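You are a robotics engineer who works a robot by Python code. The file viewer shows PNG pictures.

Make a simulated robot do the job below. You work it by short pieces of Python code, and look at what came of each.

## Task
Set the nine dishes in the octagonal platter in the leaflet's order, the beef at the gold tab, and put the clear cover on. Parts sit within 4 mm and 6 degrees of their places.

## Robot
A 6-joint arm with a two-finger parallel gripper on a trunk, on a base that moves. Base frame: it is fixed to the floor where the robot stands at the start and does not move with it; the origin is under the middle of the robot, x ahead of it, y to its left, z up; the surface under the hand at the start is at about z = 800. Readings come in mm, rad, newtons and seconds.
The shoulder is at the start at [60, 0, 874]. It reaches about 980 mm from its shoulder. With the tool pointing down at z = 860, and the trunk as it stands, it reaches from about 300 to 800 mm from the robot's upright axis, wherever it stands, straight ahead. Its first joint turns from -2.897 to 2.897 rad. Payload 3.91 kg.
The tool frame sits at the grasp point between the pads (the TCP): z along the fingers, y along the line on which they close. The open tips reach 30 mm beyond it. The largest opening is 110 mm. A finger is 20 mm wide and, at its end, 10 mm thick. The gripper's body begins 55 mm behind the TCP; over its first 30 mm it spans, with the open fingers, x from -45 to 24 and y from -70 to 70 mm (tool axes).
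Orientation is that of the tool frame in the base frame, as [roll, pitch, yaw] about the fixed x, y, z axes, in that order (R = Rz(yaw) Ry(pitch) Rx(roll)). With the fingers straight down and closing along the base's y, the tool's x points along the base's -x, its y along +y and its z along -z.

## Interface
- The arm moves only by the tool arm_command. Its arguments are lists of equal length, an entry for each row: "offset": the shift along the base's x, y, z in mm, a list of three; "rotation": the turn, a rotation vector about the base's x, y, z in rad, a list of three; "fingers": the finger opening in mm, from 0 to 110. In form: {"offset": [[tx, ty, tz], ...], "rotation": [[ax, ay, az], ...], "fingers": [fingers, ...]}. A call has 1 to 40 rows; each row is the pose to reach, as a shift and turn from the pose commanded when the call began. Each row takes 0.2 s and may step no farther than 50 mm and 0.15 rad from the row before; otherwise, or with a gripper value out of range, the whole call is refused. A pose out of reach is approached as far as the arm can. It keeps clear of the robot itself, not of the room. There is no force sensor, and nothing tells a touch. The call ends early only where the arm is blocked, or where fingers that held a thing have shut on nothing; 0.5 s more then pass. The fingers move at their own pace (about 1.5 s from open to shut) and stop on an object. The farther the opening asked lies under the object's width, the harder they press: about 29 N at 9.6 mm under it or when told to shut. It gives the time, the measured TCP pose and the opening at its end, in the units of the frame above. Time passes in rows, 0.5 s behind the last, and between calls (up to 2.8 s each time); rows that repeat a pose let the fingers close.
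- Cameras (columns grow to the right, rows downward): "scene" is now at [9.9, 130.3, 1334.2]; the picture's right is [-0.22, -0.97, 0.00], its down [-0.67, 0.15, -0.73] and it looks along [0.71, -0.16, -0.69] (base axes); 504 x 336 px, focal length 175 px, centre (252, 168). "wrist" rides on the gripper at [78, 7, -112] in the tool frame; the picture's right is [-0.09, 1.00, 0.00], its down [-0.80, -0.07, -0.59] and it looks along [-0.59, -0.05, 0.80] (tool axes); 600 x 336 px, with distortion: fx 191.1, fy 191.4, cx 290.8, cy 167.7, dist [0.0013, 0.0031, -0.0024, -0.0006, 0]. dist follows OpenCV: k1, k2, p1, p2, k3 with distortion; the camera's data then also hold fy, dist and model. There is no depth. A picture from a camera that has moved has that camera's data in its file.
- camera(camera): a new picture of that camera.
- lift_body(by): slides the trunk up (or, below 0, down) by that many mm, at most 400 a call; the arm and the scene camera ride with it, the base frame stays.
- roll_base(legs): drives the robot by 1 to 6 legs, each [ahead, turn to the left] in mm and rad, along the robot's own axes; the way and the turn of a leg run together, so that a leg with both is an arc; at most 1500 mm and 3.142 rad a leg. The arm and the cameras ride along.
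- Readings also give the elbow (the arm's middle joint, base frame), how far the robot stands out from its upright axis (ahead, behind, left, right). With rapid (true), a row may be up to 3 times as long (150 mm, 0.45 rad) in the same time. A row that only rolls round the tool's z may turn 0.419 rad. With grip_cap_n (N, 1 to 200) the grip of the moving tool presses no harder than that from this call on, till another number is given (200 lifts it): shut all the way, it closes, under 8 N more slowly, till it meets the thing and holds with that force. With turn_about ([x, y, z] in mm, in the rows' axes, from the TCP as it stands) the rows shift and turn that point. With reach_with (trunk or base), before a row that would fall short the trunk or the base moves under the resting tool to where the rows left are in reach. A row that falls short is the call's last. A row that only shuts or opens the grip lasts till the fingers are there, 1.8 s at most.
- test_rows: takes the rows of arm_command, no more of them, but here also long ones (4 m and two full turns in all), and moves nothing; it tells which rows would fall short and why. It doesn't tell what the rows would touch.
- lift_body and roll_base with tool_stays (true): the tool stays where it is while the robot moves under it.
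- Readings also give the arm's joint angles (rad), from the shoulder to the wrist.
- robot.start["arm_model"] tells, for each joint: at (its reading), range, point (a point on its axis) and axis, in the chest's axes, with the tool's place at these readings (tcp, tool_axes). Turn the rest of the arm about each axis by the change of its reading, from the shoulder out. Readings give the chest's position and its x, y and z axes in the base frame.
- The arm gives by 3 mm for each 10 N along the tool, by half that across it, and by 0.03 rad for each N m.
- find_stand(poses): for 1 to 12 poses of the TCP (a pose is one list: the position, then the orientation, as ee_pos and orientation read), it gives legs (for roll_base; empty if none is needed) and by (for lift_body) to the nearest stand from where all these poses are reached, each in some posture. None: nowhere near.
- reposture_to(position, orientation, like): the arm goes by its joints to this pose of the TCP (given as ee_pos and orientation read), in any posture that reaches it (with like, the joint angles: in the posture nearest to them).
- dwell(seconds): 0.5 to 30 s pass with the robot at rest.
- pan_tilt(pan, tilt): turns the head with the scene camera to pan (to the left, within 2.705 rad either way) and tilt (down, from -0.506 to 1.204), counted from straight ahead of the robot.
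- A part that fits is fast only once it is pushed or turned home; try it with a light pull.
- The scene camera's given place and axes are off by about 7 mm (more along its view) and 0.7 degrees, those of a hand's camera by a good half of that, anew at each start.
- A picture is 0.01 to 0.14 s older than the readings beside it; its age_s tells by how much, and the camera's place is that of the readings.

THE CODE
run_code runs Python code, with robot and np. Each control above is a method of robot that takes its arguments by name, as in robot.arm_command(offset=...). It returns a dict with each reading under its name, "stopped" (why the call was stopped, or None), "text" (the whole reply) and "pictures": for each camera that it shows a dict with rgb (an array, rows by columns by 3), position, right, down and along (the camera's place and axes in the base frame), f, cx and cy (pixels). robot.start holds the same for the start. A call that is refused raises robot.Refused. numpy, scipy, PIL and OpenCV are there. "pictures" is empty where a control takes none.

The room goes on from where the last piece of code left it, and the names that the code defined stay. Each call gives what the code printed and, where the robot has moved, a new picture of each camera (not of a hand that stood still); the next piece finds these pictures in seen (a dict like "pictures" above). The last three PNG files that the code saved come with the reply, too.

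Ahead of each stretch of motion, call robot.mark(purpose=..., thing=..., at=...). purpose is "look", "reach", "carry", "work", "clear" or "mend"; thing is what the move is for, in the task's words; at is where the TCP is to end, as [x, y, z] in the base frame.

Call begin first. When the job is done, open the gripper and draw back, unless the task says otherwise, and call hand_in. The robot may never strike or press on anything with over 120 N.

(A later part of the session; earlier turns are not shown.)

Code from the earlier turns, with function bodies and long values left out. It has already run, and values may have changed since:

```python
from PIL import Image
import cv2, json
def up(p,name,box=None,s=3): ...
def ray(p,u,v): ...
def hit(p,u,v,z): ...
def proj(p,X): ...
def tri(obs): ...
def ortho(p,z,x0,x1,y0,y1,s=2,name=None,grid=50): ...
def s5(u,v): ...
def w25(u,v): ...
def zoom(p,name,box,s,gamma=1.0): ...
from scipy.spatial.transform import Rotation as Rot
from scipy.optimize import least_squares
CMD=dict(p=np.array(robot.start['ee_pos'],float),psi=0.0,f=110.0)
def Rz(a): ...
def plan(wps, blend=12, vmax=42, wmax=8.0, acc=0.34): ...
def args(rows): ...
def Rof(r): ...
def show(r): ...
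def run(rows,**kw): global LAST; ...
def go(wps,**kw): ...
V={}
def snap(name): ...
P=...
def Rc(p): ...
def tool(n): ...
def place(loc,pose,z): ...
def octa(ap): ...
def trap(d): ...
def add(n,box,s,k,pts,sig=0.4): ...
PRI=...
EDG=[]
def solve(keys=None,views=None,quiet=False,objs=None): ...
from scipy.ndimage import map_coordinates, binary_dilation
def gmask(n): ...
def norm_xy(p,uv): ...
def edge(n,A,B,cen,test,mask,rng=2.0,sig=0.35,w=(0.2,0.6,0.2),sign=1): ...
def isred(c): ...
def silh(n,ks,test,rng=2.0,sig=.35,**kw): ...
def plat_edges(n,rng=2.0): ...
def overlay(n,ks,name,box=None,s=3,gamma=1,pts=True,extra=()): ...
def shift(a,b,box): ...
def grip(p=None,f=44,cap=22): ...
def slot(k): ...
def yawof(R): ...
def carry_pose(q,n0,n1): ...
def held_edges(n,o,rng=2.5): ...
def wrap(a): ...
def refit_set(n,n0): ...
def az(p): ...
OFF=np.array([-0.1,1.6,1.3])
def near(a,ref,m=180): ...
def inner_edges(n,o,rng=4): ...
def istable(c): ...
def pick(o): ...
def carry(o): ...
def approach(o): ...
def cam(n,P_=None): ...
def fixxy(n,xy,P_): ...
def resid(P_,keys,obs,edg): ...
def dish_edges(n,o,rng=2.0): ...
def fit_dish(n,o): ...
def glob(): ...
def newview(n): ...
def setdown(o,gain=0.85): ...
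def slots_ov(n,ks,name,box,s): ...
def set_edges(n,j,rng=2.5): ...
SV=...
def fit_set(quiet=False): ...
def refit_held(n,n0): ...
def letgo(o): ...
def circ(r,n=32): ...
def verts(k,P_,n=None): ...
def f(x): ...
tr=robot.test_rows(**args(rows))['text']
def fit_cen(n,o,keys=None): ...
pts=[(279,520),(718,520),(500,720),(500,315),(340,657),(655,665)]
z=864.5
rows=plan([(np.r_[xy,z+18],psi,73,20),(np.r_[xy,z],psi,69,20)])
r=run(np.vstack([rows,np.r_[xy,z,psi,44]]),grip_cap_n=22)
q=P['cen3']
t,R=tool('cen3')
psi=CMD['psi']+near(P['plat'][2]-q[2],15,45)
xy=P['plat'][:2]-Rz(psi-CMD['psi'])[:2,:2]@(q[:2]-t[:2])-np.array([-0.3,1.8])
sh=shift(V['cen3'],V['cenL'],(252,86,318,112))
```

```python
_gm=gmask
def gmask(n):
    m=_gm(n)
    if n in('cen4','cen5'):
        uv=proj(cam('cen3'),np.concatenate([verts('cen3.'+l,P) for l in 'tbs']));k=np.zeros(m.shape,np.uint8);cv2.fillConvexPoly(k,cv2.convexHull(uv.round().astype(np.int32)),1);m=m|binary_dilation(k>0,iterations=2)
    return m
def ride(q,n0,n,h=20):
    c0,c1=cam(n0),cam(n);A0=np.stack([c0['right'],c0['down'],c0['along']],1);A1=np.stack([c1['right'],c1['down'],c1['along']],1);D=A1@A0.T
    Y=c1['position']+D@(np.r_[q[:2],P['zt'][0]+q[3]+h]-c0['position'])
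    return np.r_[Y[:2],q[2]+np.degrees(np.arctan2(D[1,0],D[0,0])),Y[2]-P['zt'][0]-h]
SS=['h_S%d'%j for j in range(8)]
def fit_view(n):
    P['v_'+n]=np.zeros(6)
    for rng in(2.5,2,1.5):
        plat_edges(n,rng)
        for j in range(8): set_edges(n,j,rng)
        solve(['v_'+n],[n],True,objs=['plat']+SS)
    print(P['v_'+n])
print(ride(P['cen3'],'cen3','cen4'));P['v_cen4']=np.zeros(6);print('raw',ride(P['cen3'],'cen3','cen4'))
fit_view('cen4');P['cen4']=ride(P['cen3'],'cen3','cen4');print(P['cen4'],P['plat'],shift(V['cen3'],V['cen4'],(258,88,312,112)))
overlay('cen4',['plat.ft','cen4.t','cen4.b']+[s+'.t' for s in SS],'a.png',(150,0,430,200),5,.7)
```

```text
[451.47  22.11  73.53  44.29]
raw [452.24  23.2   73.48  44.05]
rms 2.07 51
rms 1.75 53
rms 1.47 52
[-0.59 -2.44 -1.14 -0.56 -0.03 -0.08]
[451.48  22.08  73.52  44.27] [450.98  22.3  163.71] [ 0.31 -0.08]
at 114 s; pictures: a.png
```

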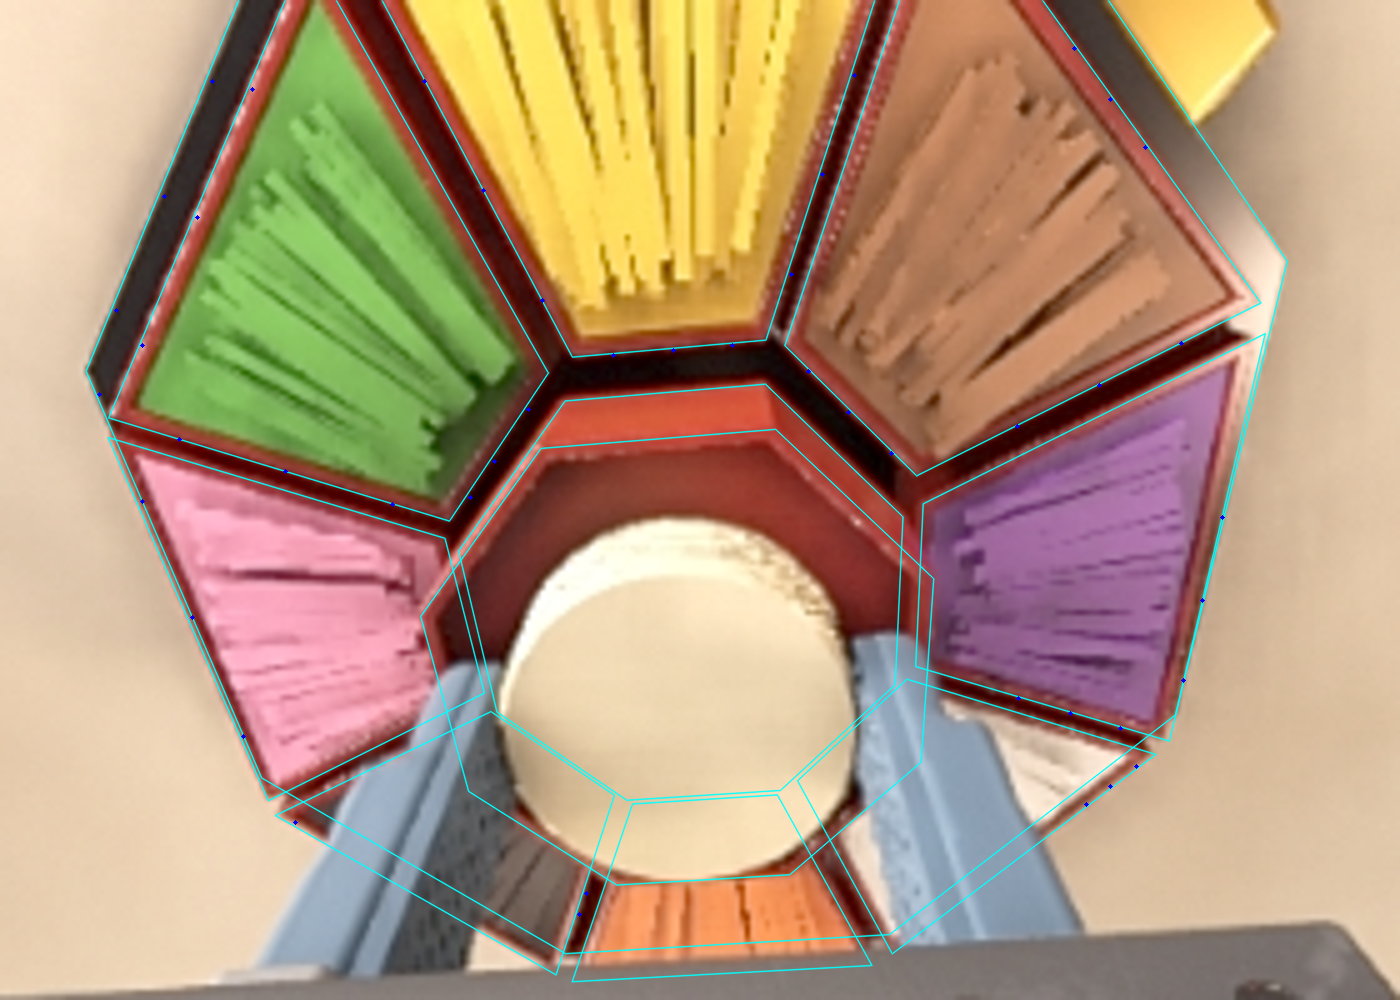

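```python
p=np.r_[CMD['p'][:2]+[-0.3,0.1],871.5]
robot.mark(purpose='carry',thing='centre dish',at=p.tolist())
go([(np.r_[p[:2],885],CMD['psi']+.15,44,14),(p,CMD['psi']+.15,44,7)])
newview('cen5');fit_view('cen5');P['cen5']=ride(P['cen3'],'cen3','cen5');print(P['cen5'],P['plat'],shift(V['cen3'],V['cen5'],(258,88,312,112)))
overlay('cen5',['plat.ft','cen5.t']+[s+'.t' for s in SS],'a.png',(120,0,450,205),4.6,.7,False)
```

```text
t 116.3 ee [452.4, 20.7, 873.9] err [1.22 0.41 2.4 ] roterr [-0.1  -0.12  0.18] gap 55.2 stop None 
  q [-0.056, 0.089, 0.0, 2.121, -0.003, 0.93, -0.447] chest [-0.3, -0.1, 873.5] base [3.3, -0.5, -0.005]
rms 3.78 48
rms 2.5 50
rms 2.28 50
[-1.63 -2.71 -1.75 -0.57  0.44 -0.  ]
[451.34  21.57  74.05   8.67] [450.98  22.3  163.71] [ 0.33 -0.09]
at 116 s; pictures: scene, wrist, a.png
```

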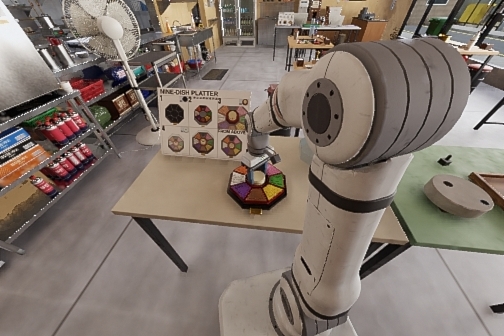

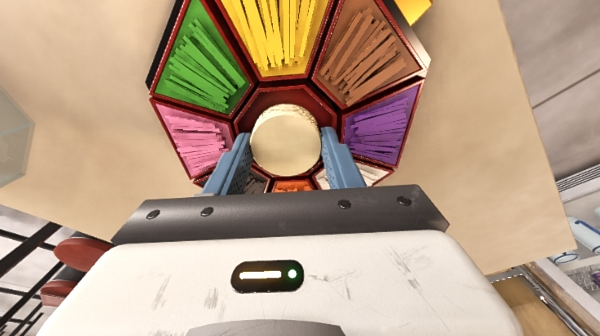

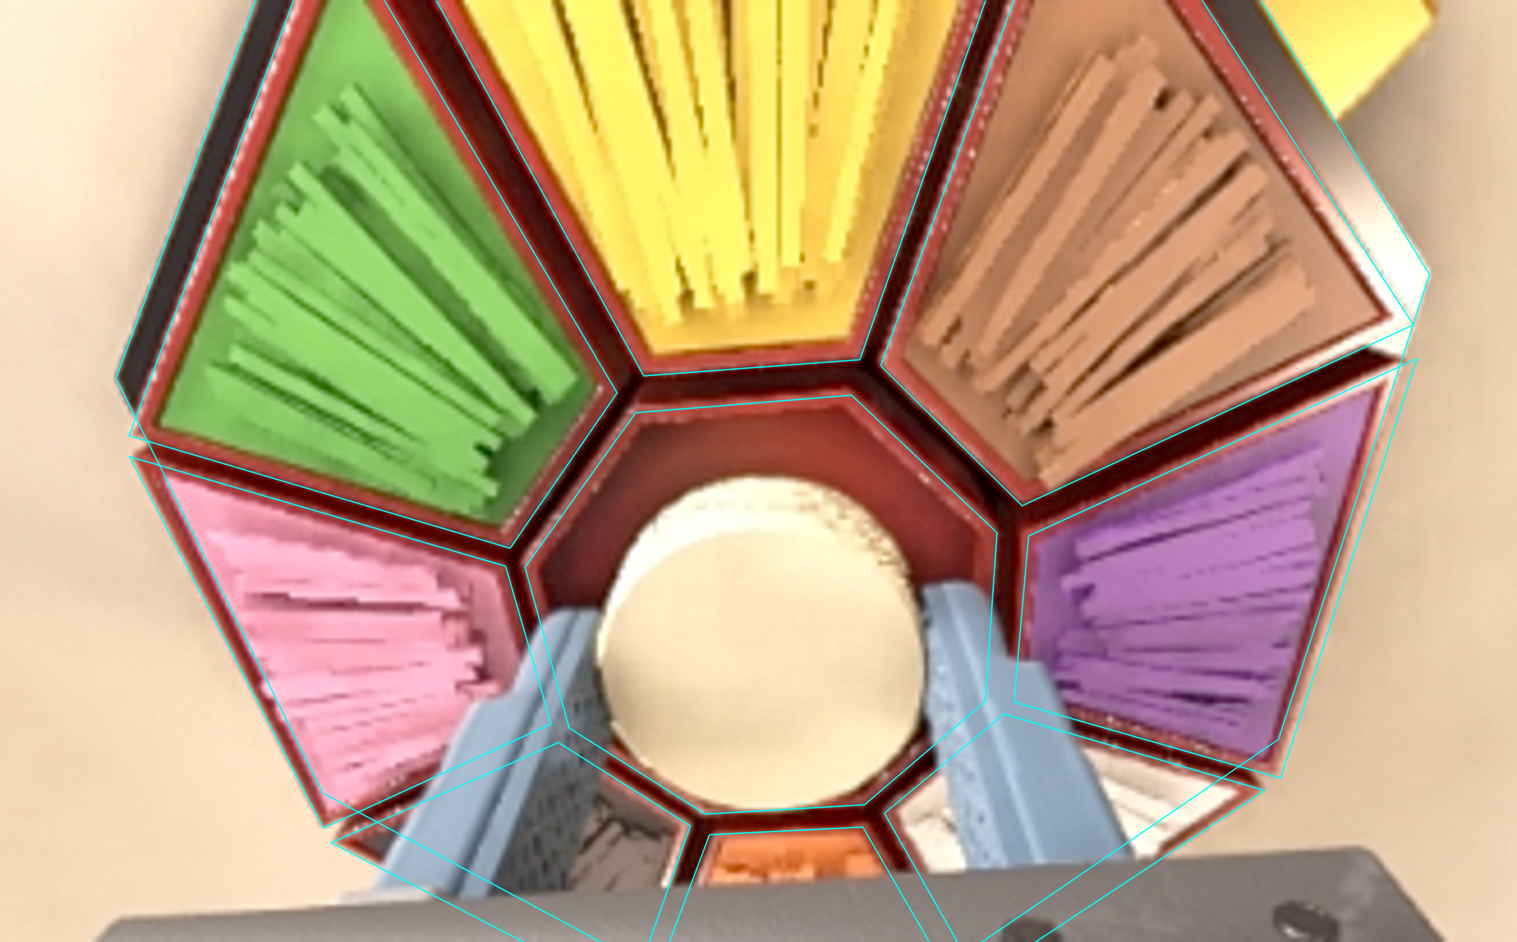

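```python
robot.mark(purpose='clear',thing='centre dish',at=CMD['p'].tolist())
run(np.array([np.r_[CMD['p']+[0,0,1],CMD['psi'],67]]))
newview('cen7')
A=zoom(V['beef2'],None,(20,200,130,280),9);B=zoom(V['purple1'],None,(500,130,600,210),9);Image.fromarray(np.hstack([A,B])).save('a.png')
overlay('purple1',['cov.t','cov.b'],'b.png',(370,0,600,250),5,1.2,False)
overlay('cen1',['cov.t','cov.b'],'c.png',(0,0,250,170),6,1.2,False)
```

```text
t 117.0 ee [451.8, 22.2, 873.7] err [0.62 1.91 1.2 ] roterr [-0.1  -0.12  0.18] gap 67.3 stop None 
  q [-0.058, 0.086, 0.0, 2.122, -0.003, 0.934, -0.447] chest [-0.2, -0.1, 873.4] base [3.3, -0.5, -0.005]
at 117 s; pictures: scene, wrist, a.png, b.png, c.png
```

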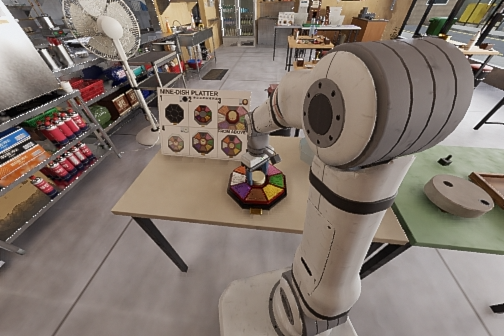

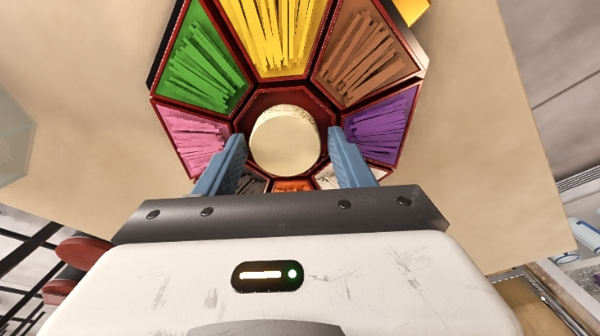

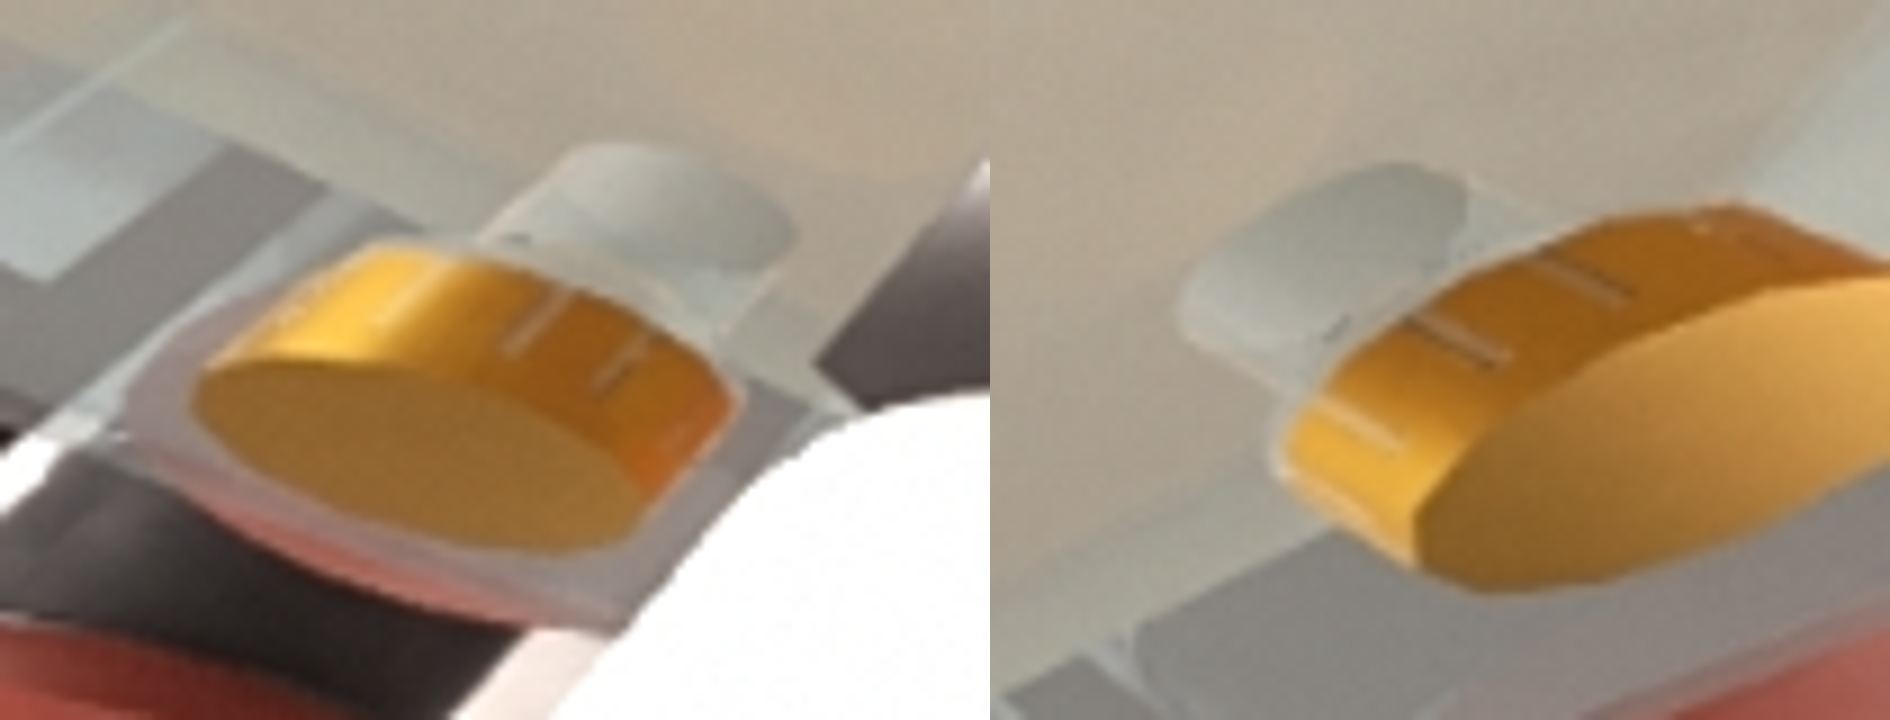

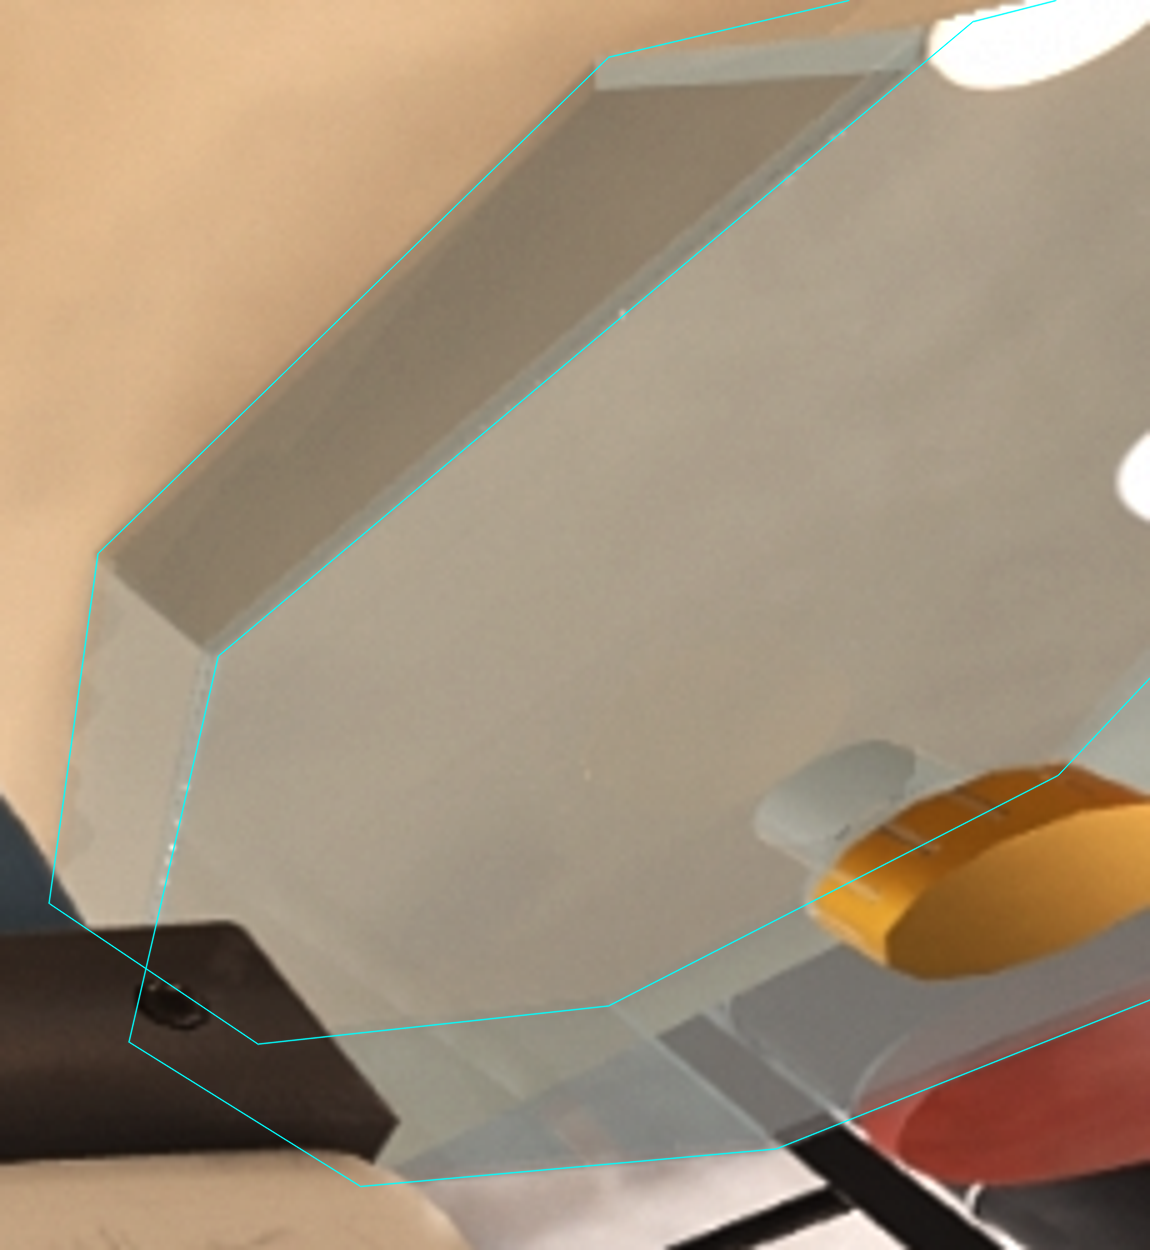

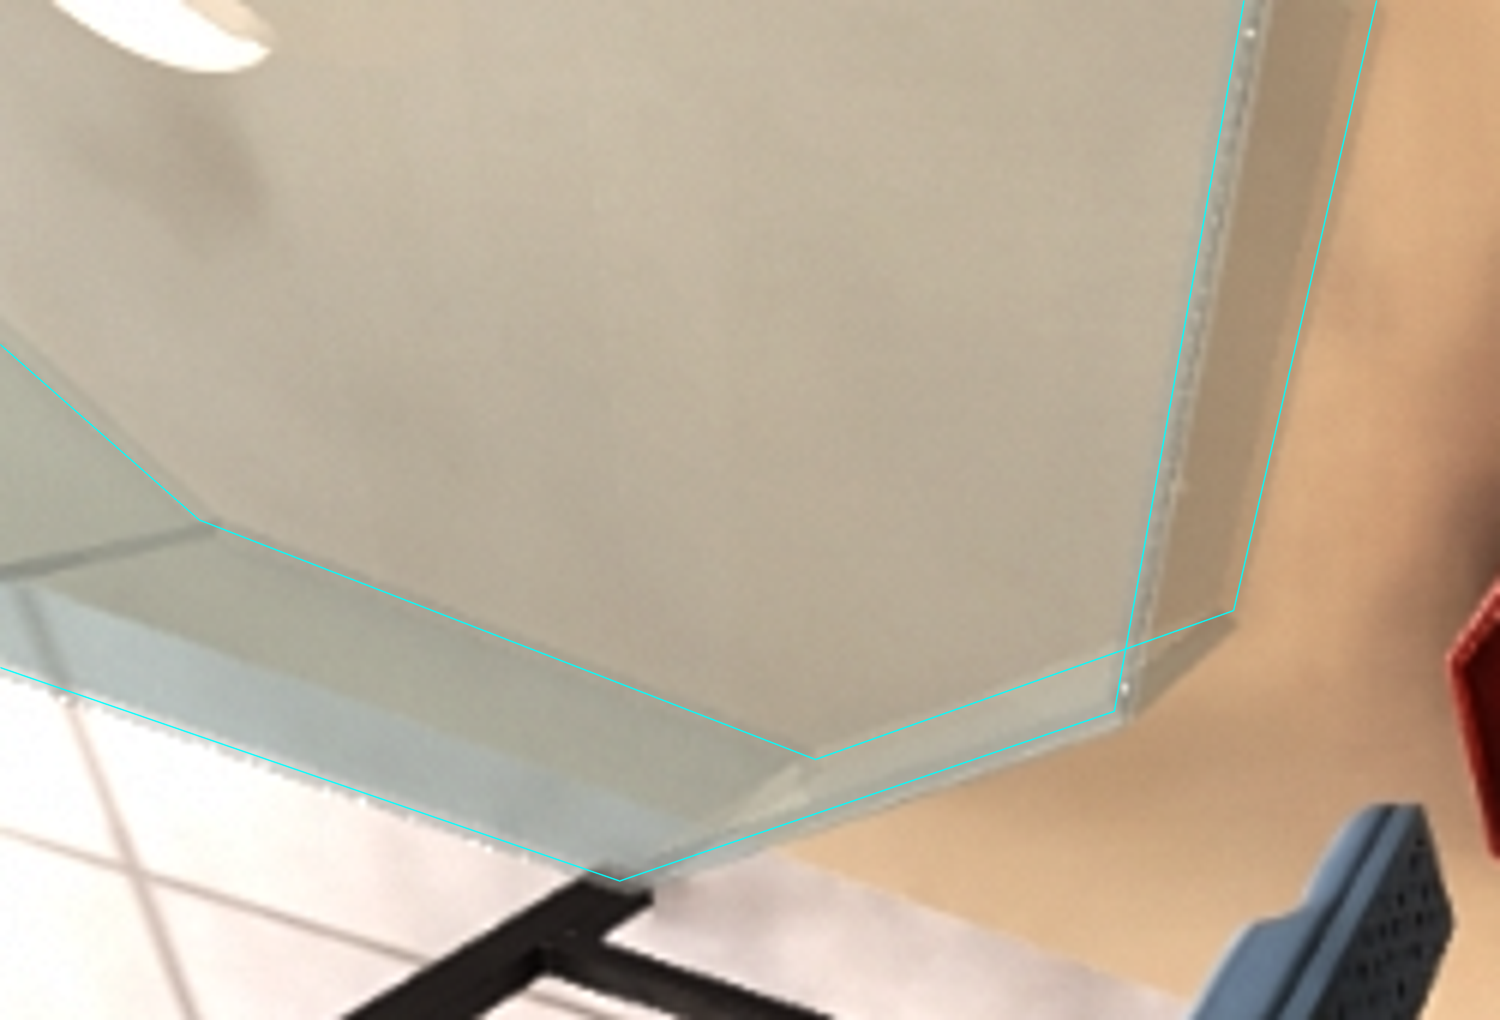

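```python
add('purple1',(370,0),5,'cov.b',[(592,58),(97,552)],.6);add('purple1',(370,0),5,'cov.t',[(213,655)],.7)
add('cen1',(0,0),6,'cov.b',[(1238,622)],.6);add('cen1',(0,0),6,'cov.t',[(1128,724),(620,894)],.6)
add('pink4',(20,0),2.8,'cov.b',[(248,338)],.7);add('pink4',(20,0),2.8,'cov.t',[(126,395)],.7)
add('beef2',(0,0),2.7,'cov.b',[(410,283),(65,212)],.7);add('beef2',(0,0),2.7,'cov.t',[(299,348)],.7)
solve(['cov','covd'],objs=['cov'])
SP=[('beef2',(20,200),9,[(188,400),(240,362),(350,360),(480,392),(600,450),(648,510),(570,555),(430,535),(280,478)]),('purple1',(500,130),9,[(u-990,v) for u,v in[(1412,540),(1480,432),(1600,352),(1750,292),(1880,277),(1500,598),(1650,568),(1800,500)]]),('beef1',(30,70),6,[(582,738),(610,706),(680,702),(745,738),(610,785)])]
def f(x): return np.concatenate([[np.linalg.norm(hit(cam(n),b[0]+u/s,b[1]+v/s,P['zt'][0]+x[3])[:2]-x[:2])-x[2] for u,v in pts] for n,b,s,pts in SP])
r=least_squares(f,np.r_[P['cov'][:2],16,75]);print('knob top',r.x,r.fun.std());KN=r.x
SP=[('beef2',(20,200),9,[(400,245),(520,265),(640,320),(735,395)]),('purple1',(500,130),9,[(u-990,v) for u,v in[(1285,450),(1400,318),(1560,235),(1720,203)]])]
r=least_squares(lambda h:f(np.r_[KN[:3],h]),[60.]);print('knob under',r.x,r.fun.std())
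```

```text
rms 1.43 55
cov [ 568.67 -330.76   25.43] +- [0.32 0.24 0.11]
covd [112.08  45.77] +- [0.18 0.4 ]
knob top [ 567.1  -330.99   17.19   75.18] 0.6183181724796666
knob under [64.86] 0.5641306770056794
at 117 s; pictures: none, as the robot has not moved
```

```python
q=P['cov'];psi=near(q[2],CMD['psi'],45);xy=np.array([568.2,-330.8])-np.array([0.3,1.8]);print(psi)
rows=plan([(np.r_[CMD['p'][:2],912],CMD['psi'],CMD['f'],25),(np.r_[xy,932],psi,58),(np.r_[xy,917],psi,58,22)])
tr=robot.test_rows(**args(rows))['text'];print(len(rows),tr);assert 'every row' in tr
robot.mark(purpose='reach',thing='clear cover',at=[xy[0],xy[1],884]);run(rows)
newview('cov1')
def knob(q,z=0): return place(circ(KN[2]),q[:3],P['zt'][0]+z+KN[3])
overlay('cov1',['cov.t','cov.b'],'a.png',(120,0,450,205),4.6,1.2,False,[knob(P['cov'])]);zoom(V['cov1'],'b.png',(120,0,450,205),4.6,1.2)
overlay('s_cov1',['plat.ft','cen5.t'],'c.png',(215,150,300,225),10,.7,False)
```

```text
25.42855556433949
14 every row is in reach
t 120.2 ee [568.0, -331.7, 917.4] err [0.1 0.9 0.4] roterr [ 0.21 -0.09  0.1 ] gap 58.1 stop None 
  q [0.579, 0.55, 0.0, 1.316, 0.003, 1.276, -1.025] chest [-0.1, -0.2, 873.4] base [3.3, -0.5, -0.005]
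at 120 s; pictures: scene, wrist, a.png, b.png, c.png
```

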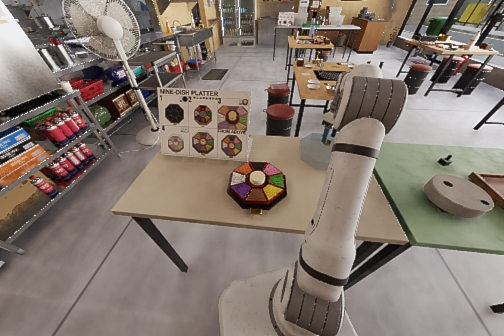

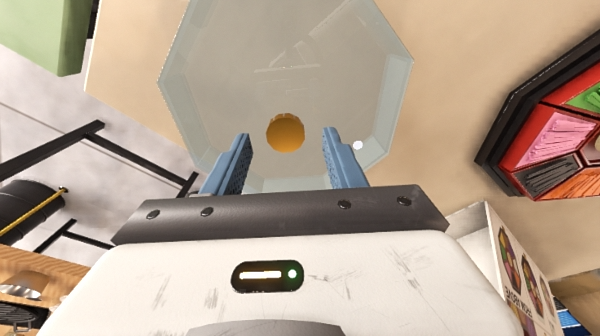

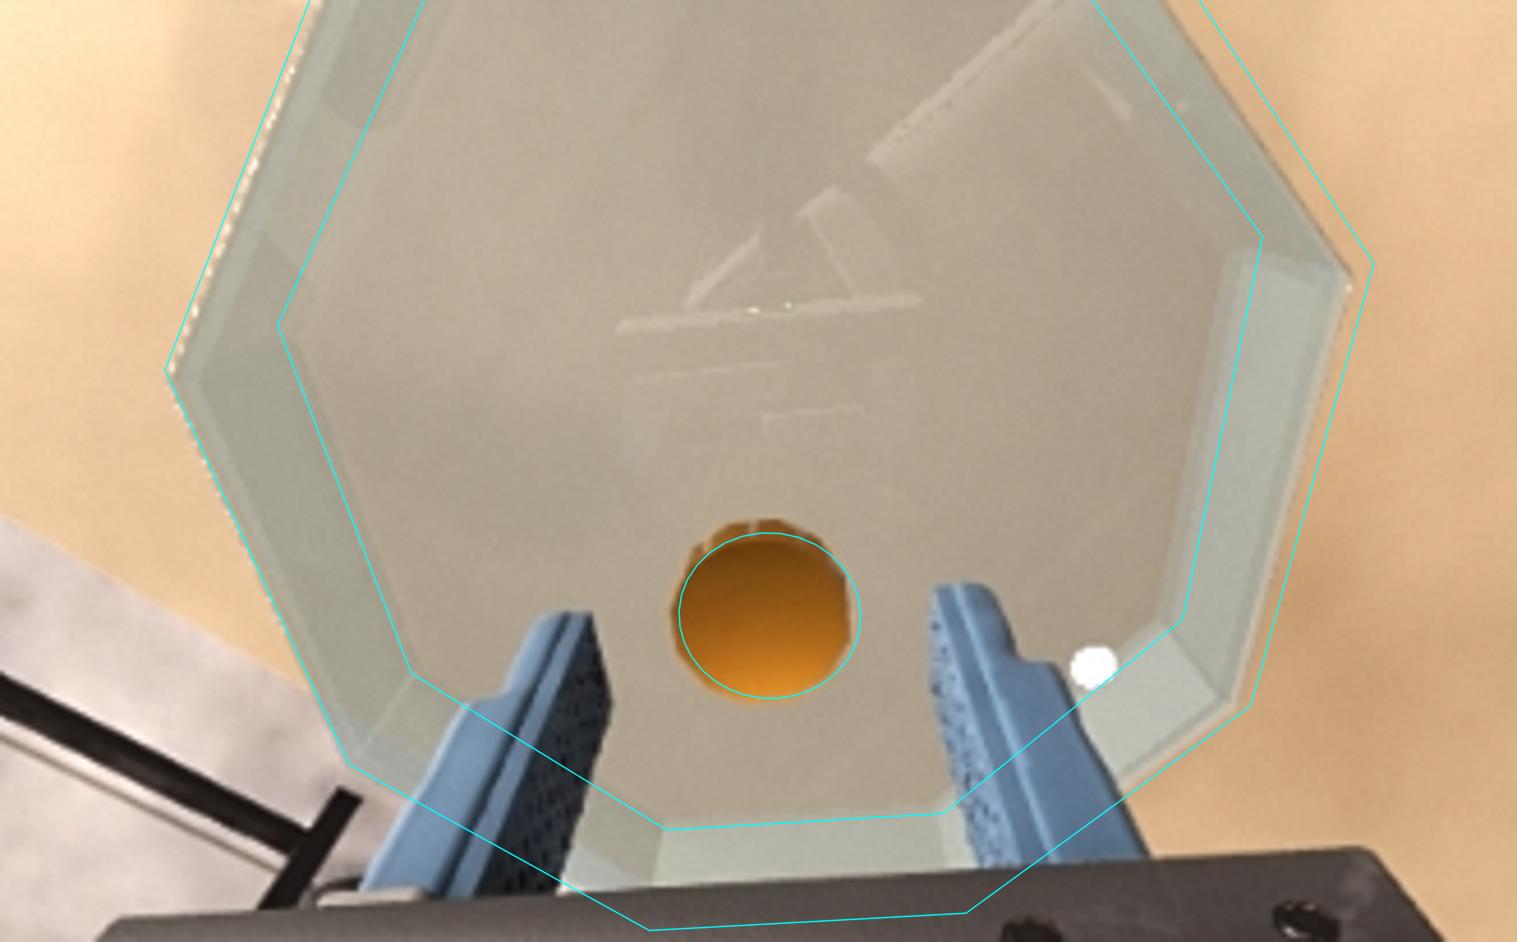

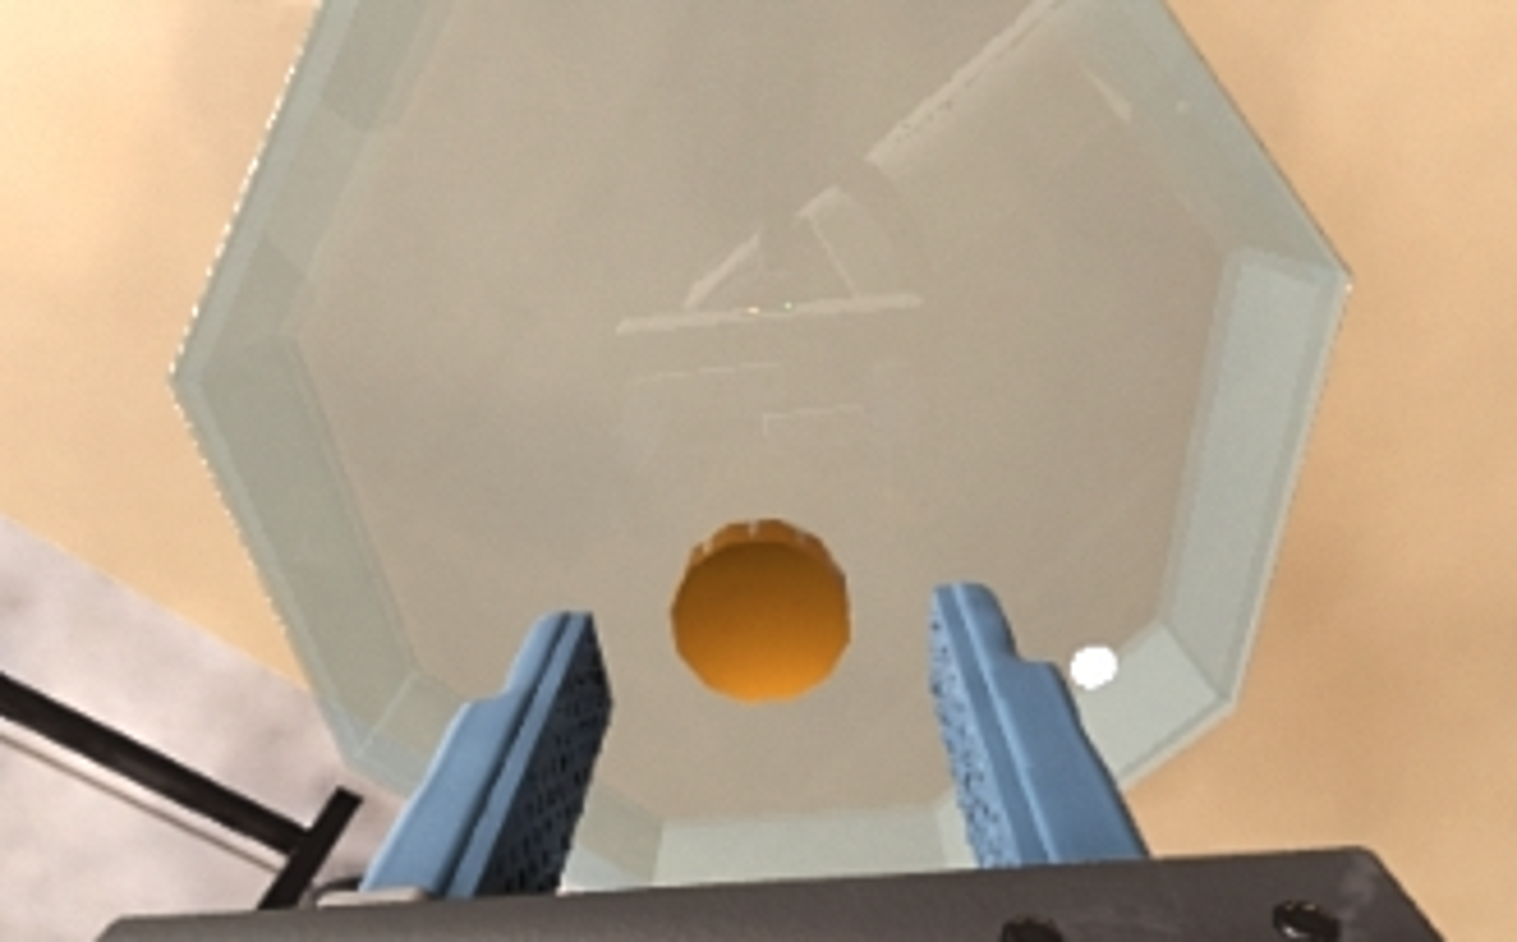

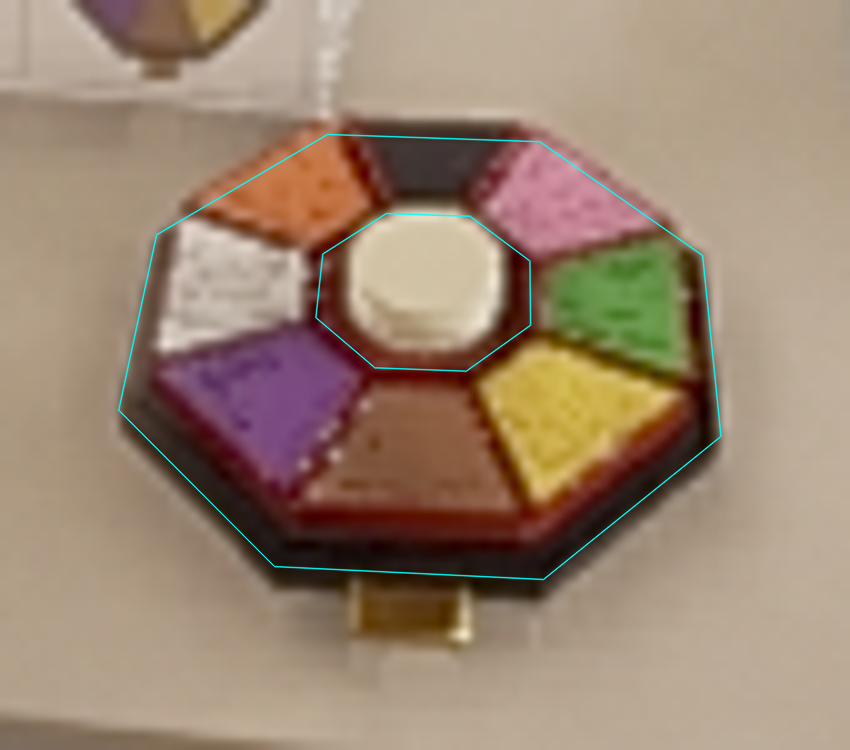

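```python
add('cov1',(120,0),4.6,'cov.t',[(168,380),(1354,275),(1236,712),(349,768)],.45)
for n in('cen1','purple1'): PRI['v_'+n]=(np.zeros(6),np.array([.8,.8,.8,.1,.1,.1]))
plat_edges('cov1',3)
solve(['cov','covd','v_cov1','v_cen1','v_purple1'],objs=['cov','plat','purple'])
print(P['v_cov1'],P['v_cen1'],P['v_purple1'])
c=cam('cov1');K=np.array([hit(c,120+u/4.6,v/4.6,P['zt'][0]+KN[3]) for u,v in[(671,622),(852,620),(762,541),(764,705)]]);print(K,K.mean(0))
SV['cen7']=8;SV['purple4']=7;SV['white4']=6;SV['cov1']=6
for n in SV: PRI['v_'+n]=(np.zeros(6),np.array([.9,.9,.9,.15,.15,.15]))
fit_set(True)
A=zoom(V['purple7'],None,(225,80,345,200),7,.7);B=zoom(V['cen7'],None,(315,70,435,190),7,.7);Image.fromarray(np.hstack([A,B])).save('a.png')
slots_ov('cen7',range(8),'b.png',(120,0,450,205),4.6)
slots_ov('cov1',range(8),'c.png',(460,20,600,210),5)
```

```text
rms 1.95 656
cov [ 569.06 -331.14   25.33] +- [0.36 0.22 0.09]
covd [111.93  45.15] +- [0.23 0.37]
[ 1.05 -1.13 -1.47 -0.05 -0.14  0.1 ] [-0.38 -0.64  0.51  0.03  0.03  0.02] [-0.32  0.1  -0.14  0.02  0.1   0.06]
[[ 574.08 -348.12  877.61]
 [ 561.44 -316.06  877.61]
 [ 552.85 -337.32  877.61]
 [ 585.24 -325.26  877.61]] [ 568.4  -331.69  877.61]
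rms 1.94 861
rms 1.36 858
beef radial,tang [0.79 0.91] ang 0.05 z 8.96
yellow radial,tang [ 0.67 -0.81] ang -0.13 z 9.13
green radial,tang [-0.17 -0.08] ang 0.54 z 9.12
pink radial,tang [-0.53 -0.65] ang 0.22 z 9.11
black radial,tang [-0.02 -0.8 ] ang -0.37 z 9.29
orange radial,tang [ 0.48 -0.96] ang -0.14 z 9.74
white radial,tang [-0.96  0.24] ang -0.74 z 8.93
purple radial,tang [-0.54  0.22] ang 0.37 z 9.78
at 120 s; pictures: a.png, b.png, c.png
```

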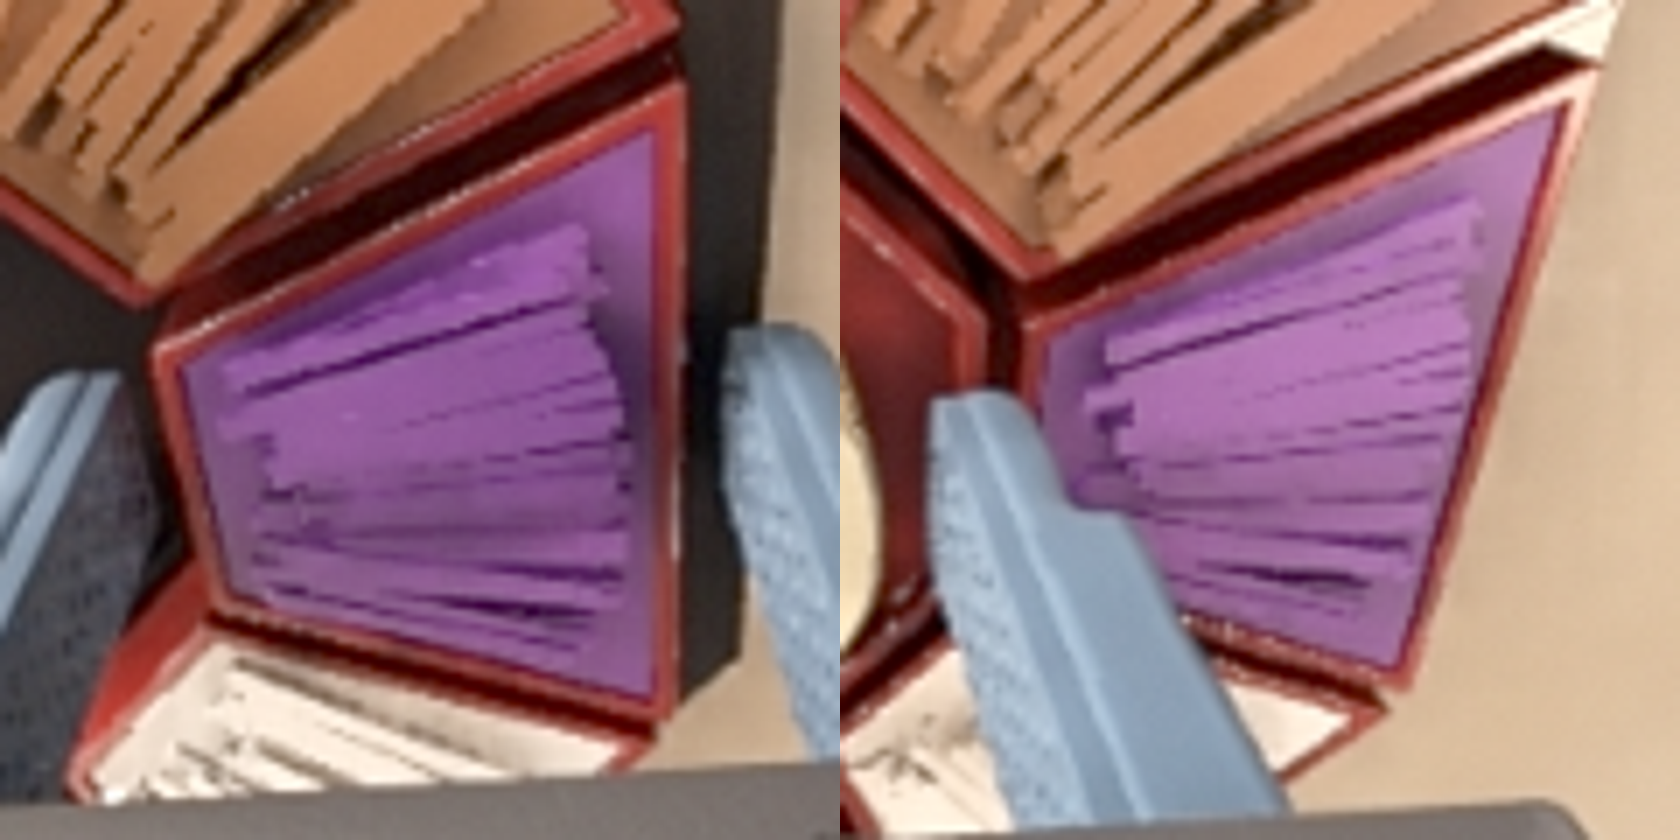

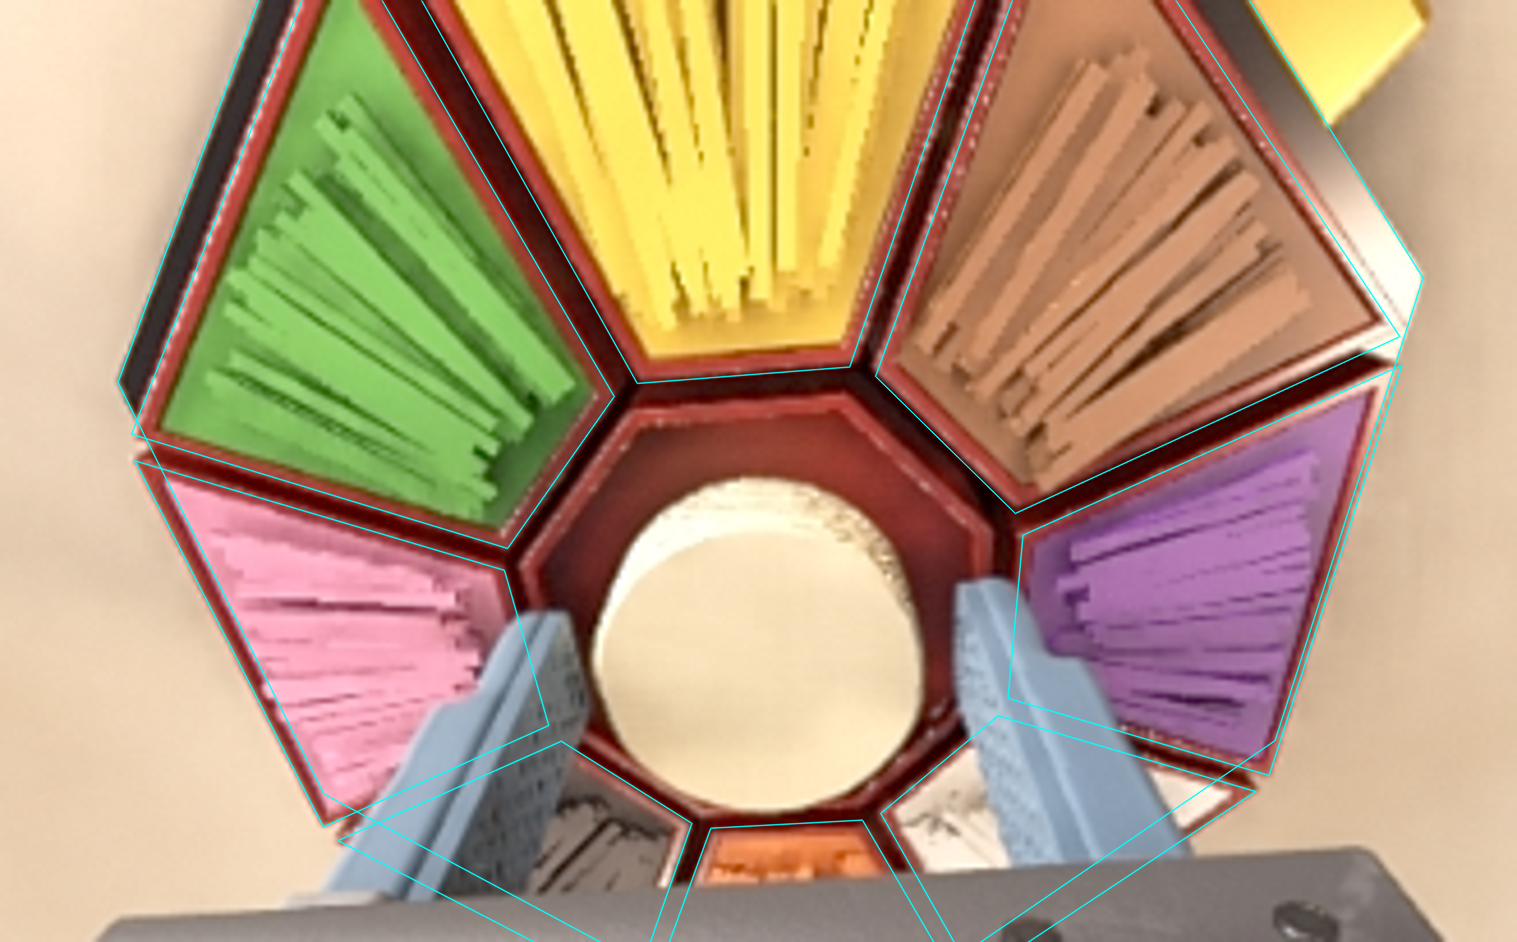

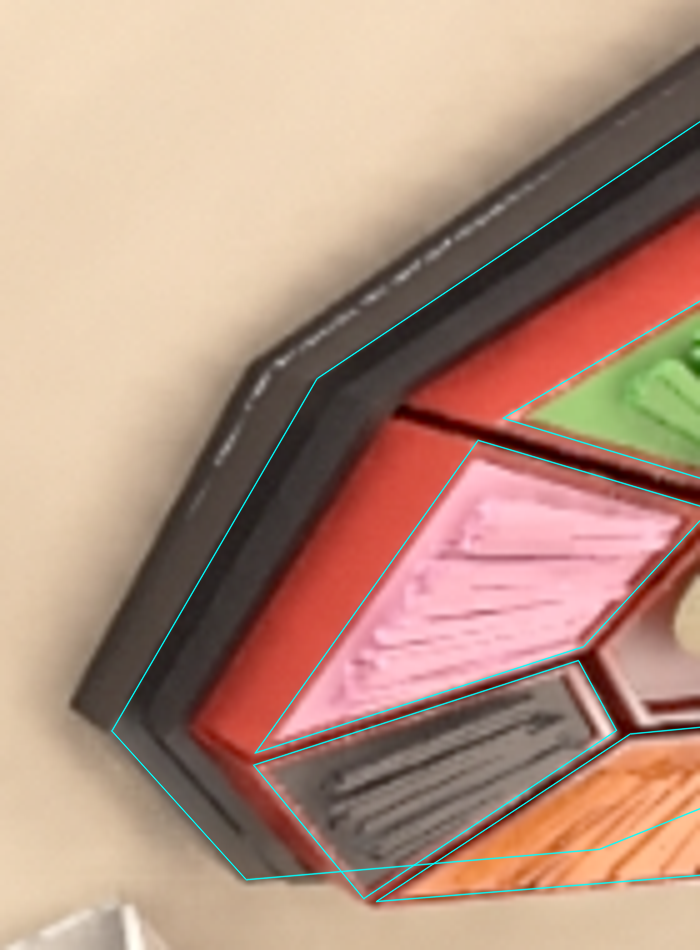

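```python
_v3=verts
def verts(k,P_,n=None):
    o,l=k.split('.')
    if o.startswith('K'):
        q=P_[o];d=P_['covd']
        loc=np.c_[octa(d[0]),np.full(8,d[1] if l=='t' else 0)] if l in 'tb' else (np.c_[octa(d[0]-3),np.zeros(8)] if l=='i' else np.c_[circ(KN[2]),np.full(32,KN[3])])
        T=Rot.from_rotvec(np.radians([q[4],q[5],0])).as_matrix() if len(q)>4 else np.eye(3)
        return loc@(T@Rz(q[2])).T+[q[0],q[1],P_['zt'][0]+q[3]]
    return _v3(k,P_,n)
def toolv(n):
    t,R=tool(n);c0=cam(n,dict(P,**{'v_'+n:np.zeros(6)}));c1=cam(n);D=np.stack([c1['right'],c1['down'],c1['along']],1)@np.stack([c0['right'],c0['down'],c0['along']],1).T
    return c1['position']+D@(t-c0['position']),D@R
P['K1']=np.r_[P['cov'],0];add('cov1',(120,0),4.6,'K1.t',[(168,380),(1354,275),(1236,712),(349,768)],.45);solve(['K1'],['cov1'],objs=['K1'])
c=cam('cov1');K=np.array([hit(c,120+u/4.6,v/4.6,P['zt'][0]+KN[3]) for u,v in[(671,622),(852,620),(762,541),(764,705)]]);t,R=toolv('cov1');print(K.mean(0),t,P['v_cov1'])
tgt=(K.mean(0)[:2]+P['K1'][:2])/2;xy=CMD['p'][:2]+tgt-t[:2]-R[:2,1]*0.6;print(xy-CMD['p'][:2]);psi=CMD['psi']+near(P['K1'][2]-yawof(R),0,45);z=883
robot.mark(purpose='reach',thing='clear cover',at=[xy[0],xy[1],z])
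rows=plan([(np.r_[xy,z+18],psi,54,20),(np.r_[xy,z],psi,50,20)])
r=run(np.vstack([rows,np.r_[xy,z,psi,20]]),grip_cap_n=35)
newview('cov3');P['K3']=np.r_[P['K1'][:3],0]
overlay('cov3',['K3.t','K3.b','K3.k'],'a.png',(100,0,470,205),4.2,1.2,False);zoom(V['cov3'],'b.png',(100,0,470,205),4.2,1.2);
```

```text
rms 0.53 12
K1 [ 571.22 -331.77   25.53    0.12] +- [0.23 0.24 0.12 0.39]
[ 570.35 -331.81  877.61] [ 568.88 -331.89  919.15] [ 0.05  0.34 -1.17 -0.07 -0.02 -0.1 ]
[ 2.17 -0.43]
t 122.1 ee [570.7, -331.9, 883.9] err [0.63 1.13 0.9 ] roterr [ 0.26 -0.07  0.06] gap 33.0 stop None 
  q [0.578, 0.578, 0.0, 1.363, 0.002, 1.203, -1.025] chest [-0.1, -0.1, 873.4] base [3.3, -0.5, -0.005]
at 122 s; pictures: scene, wrist, a.png, b.png
```

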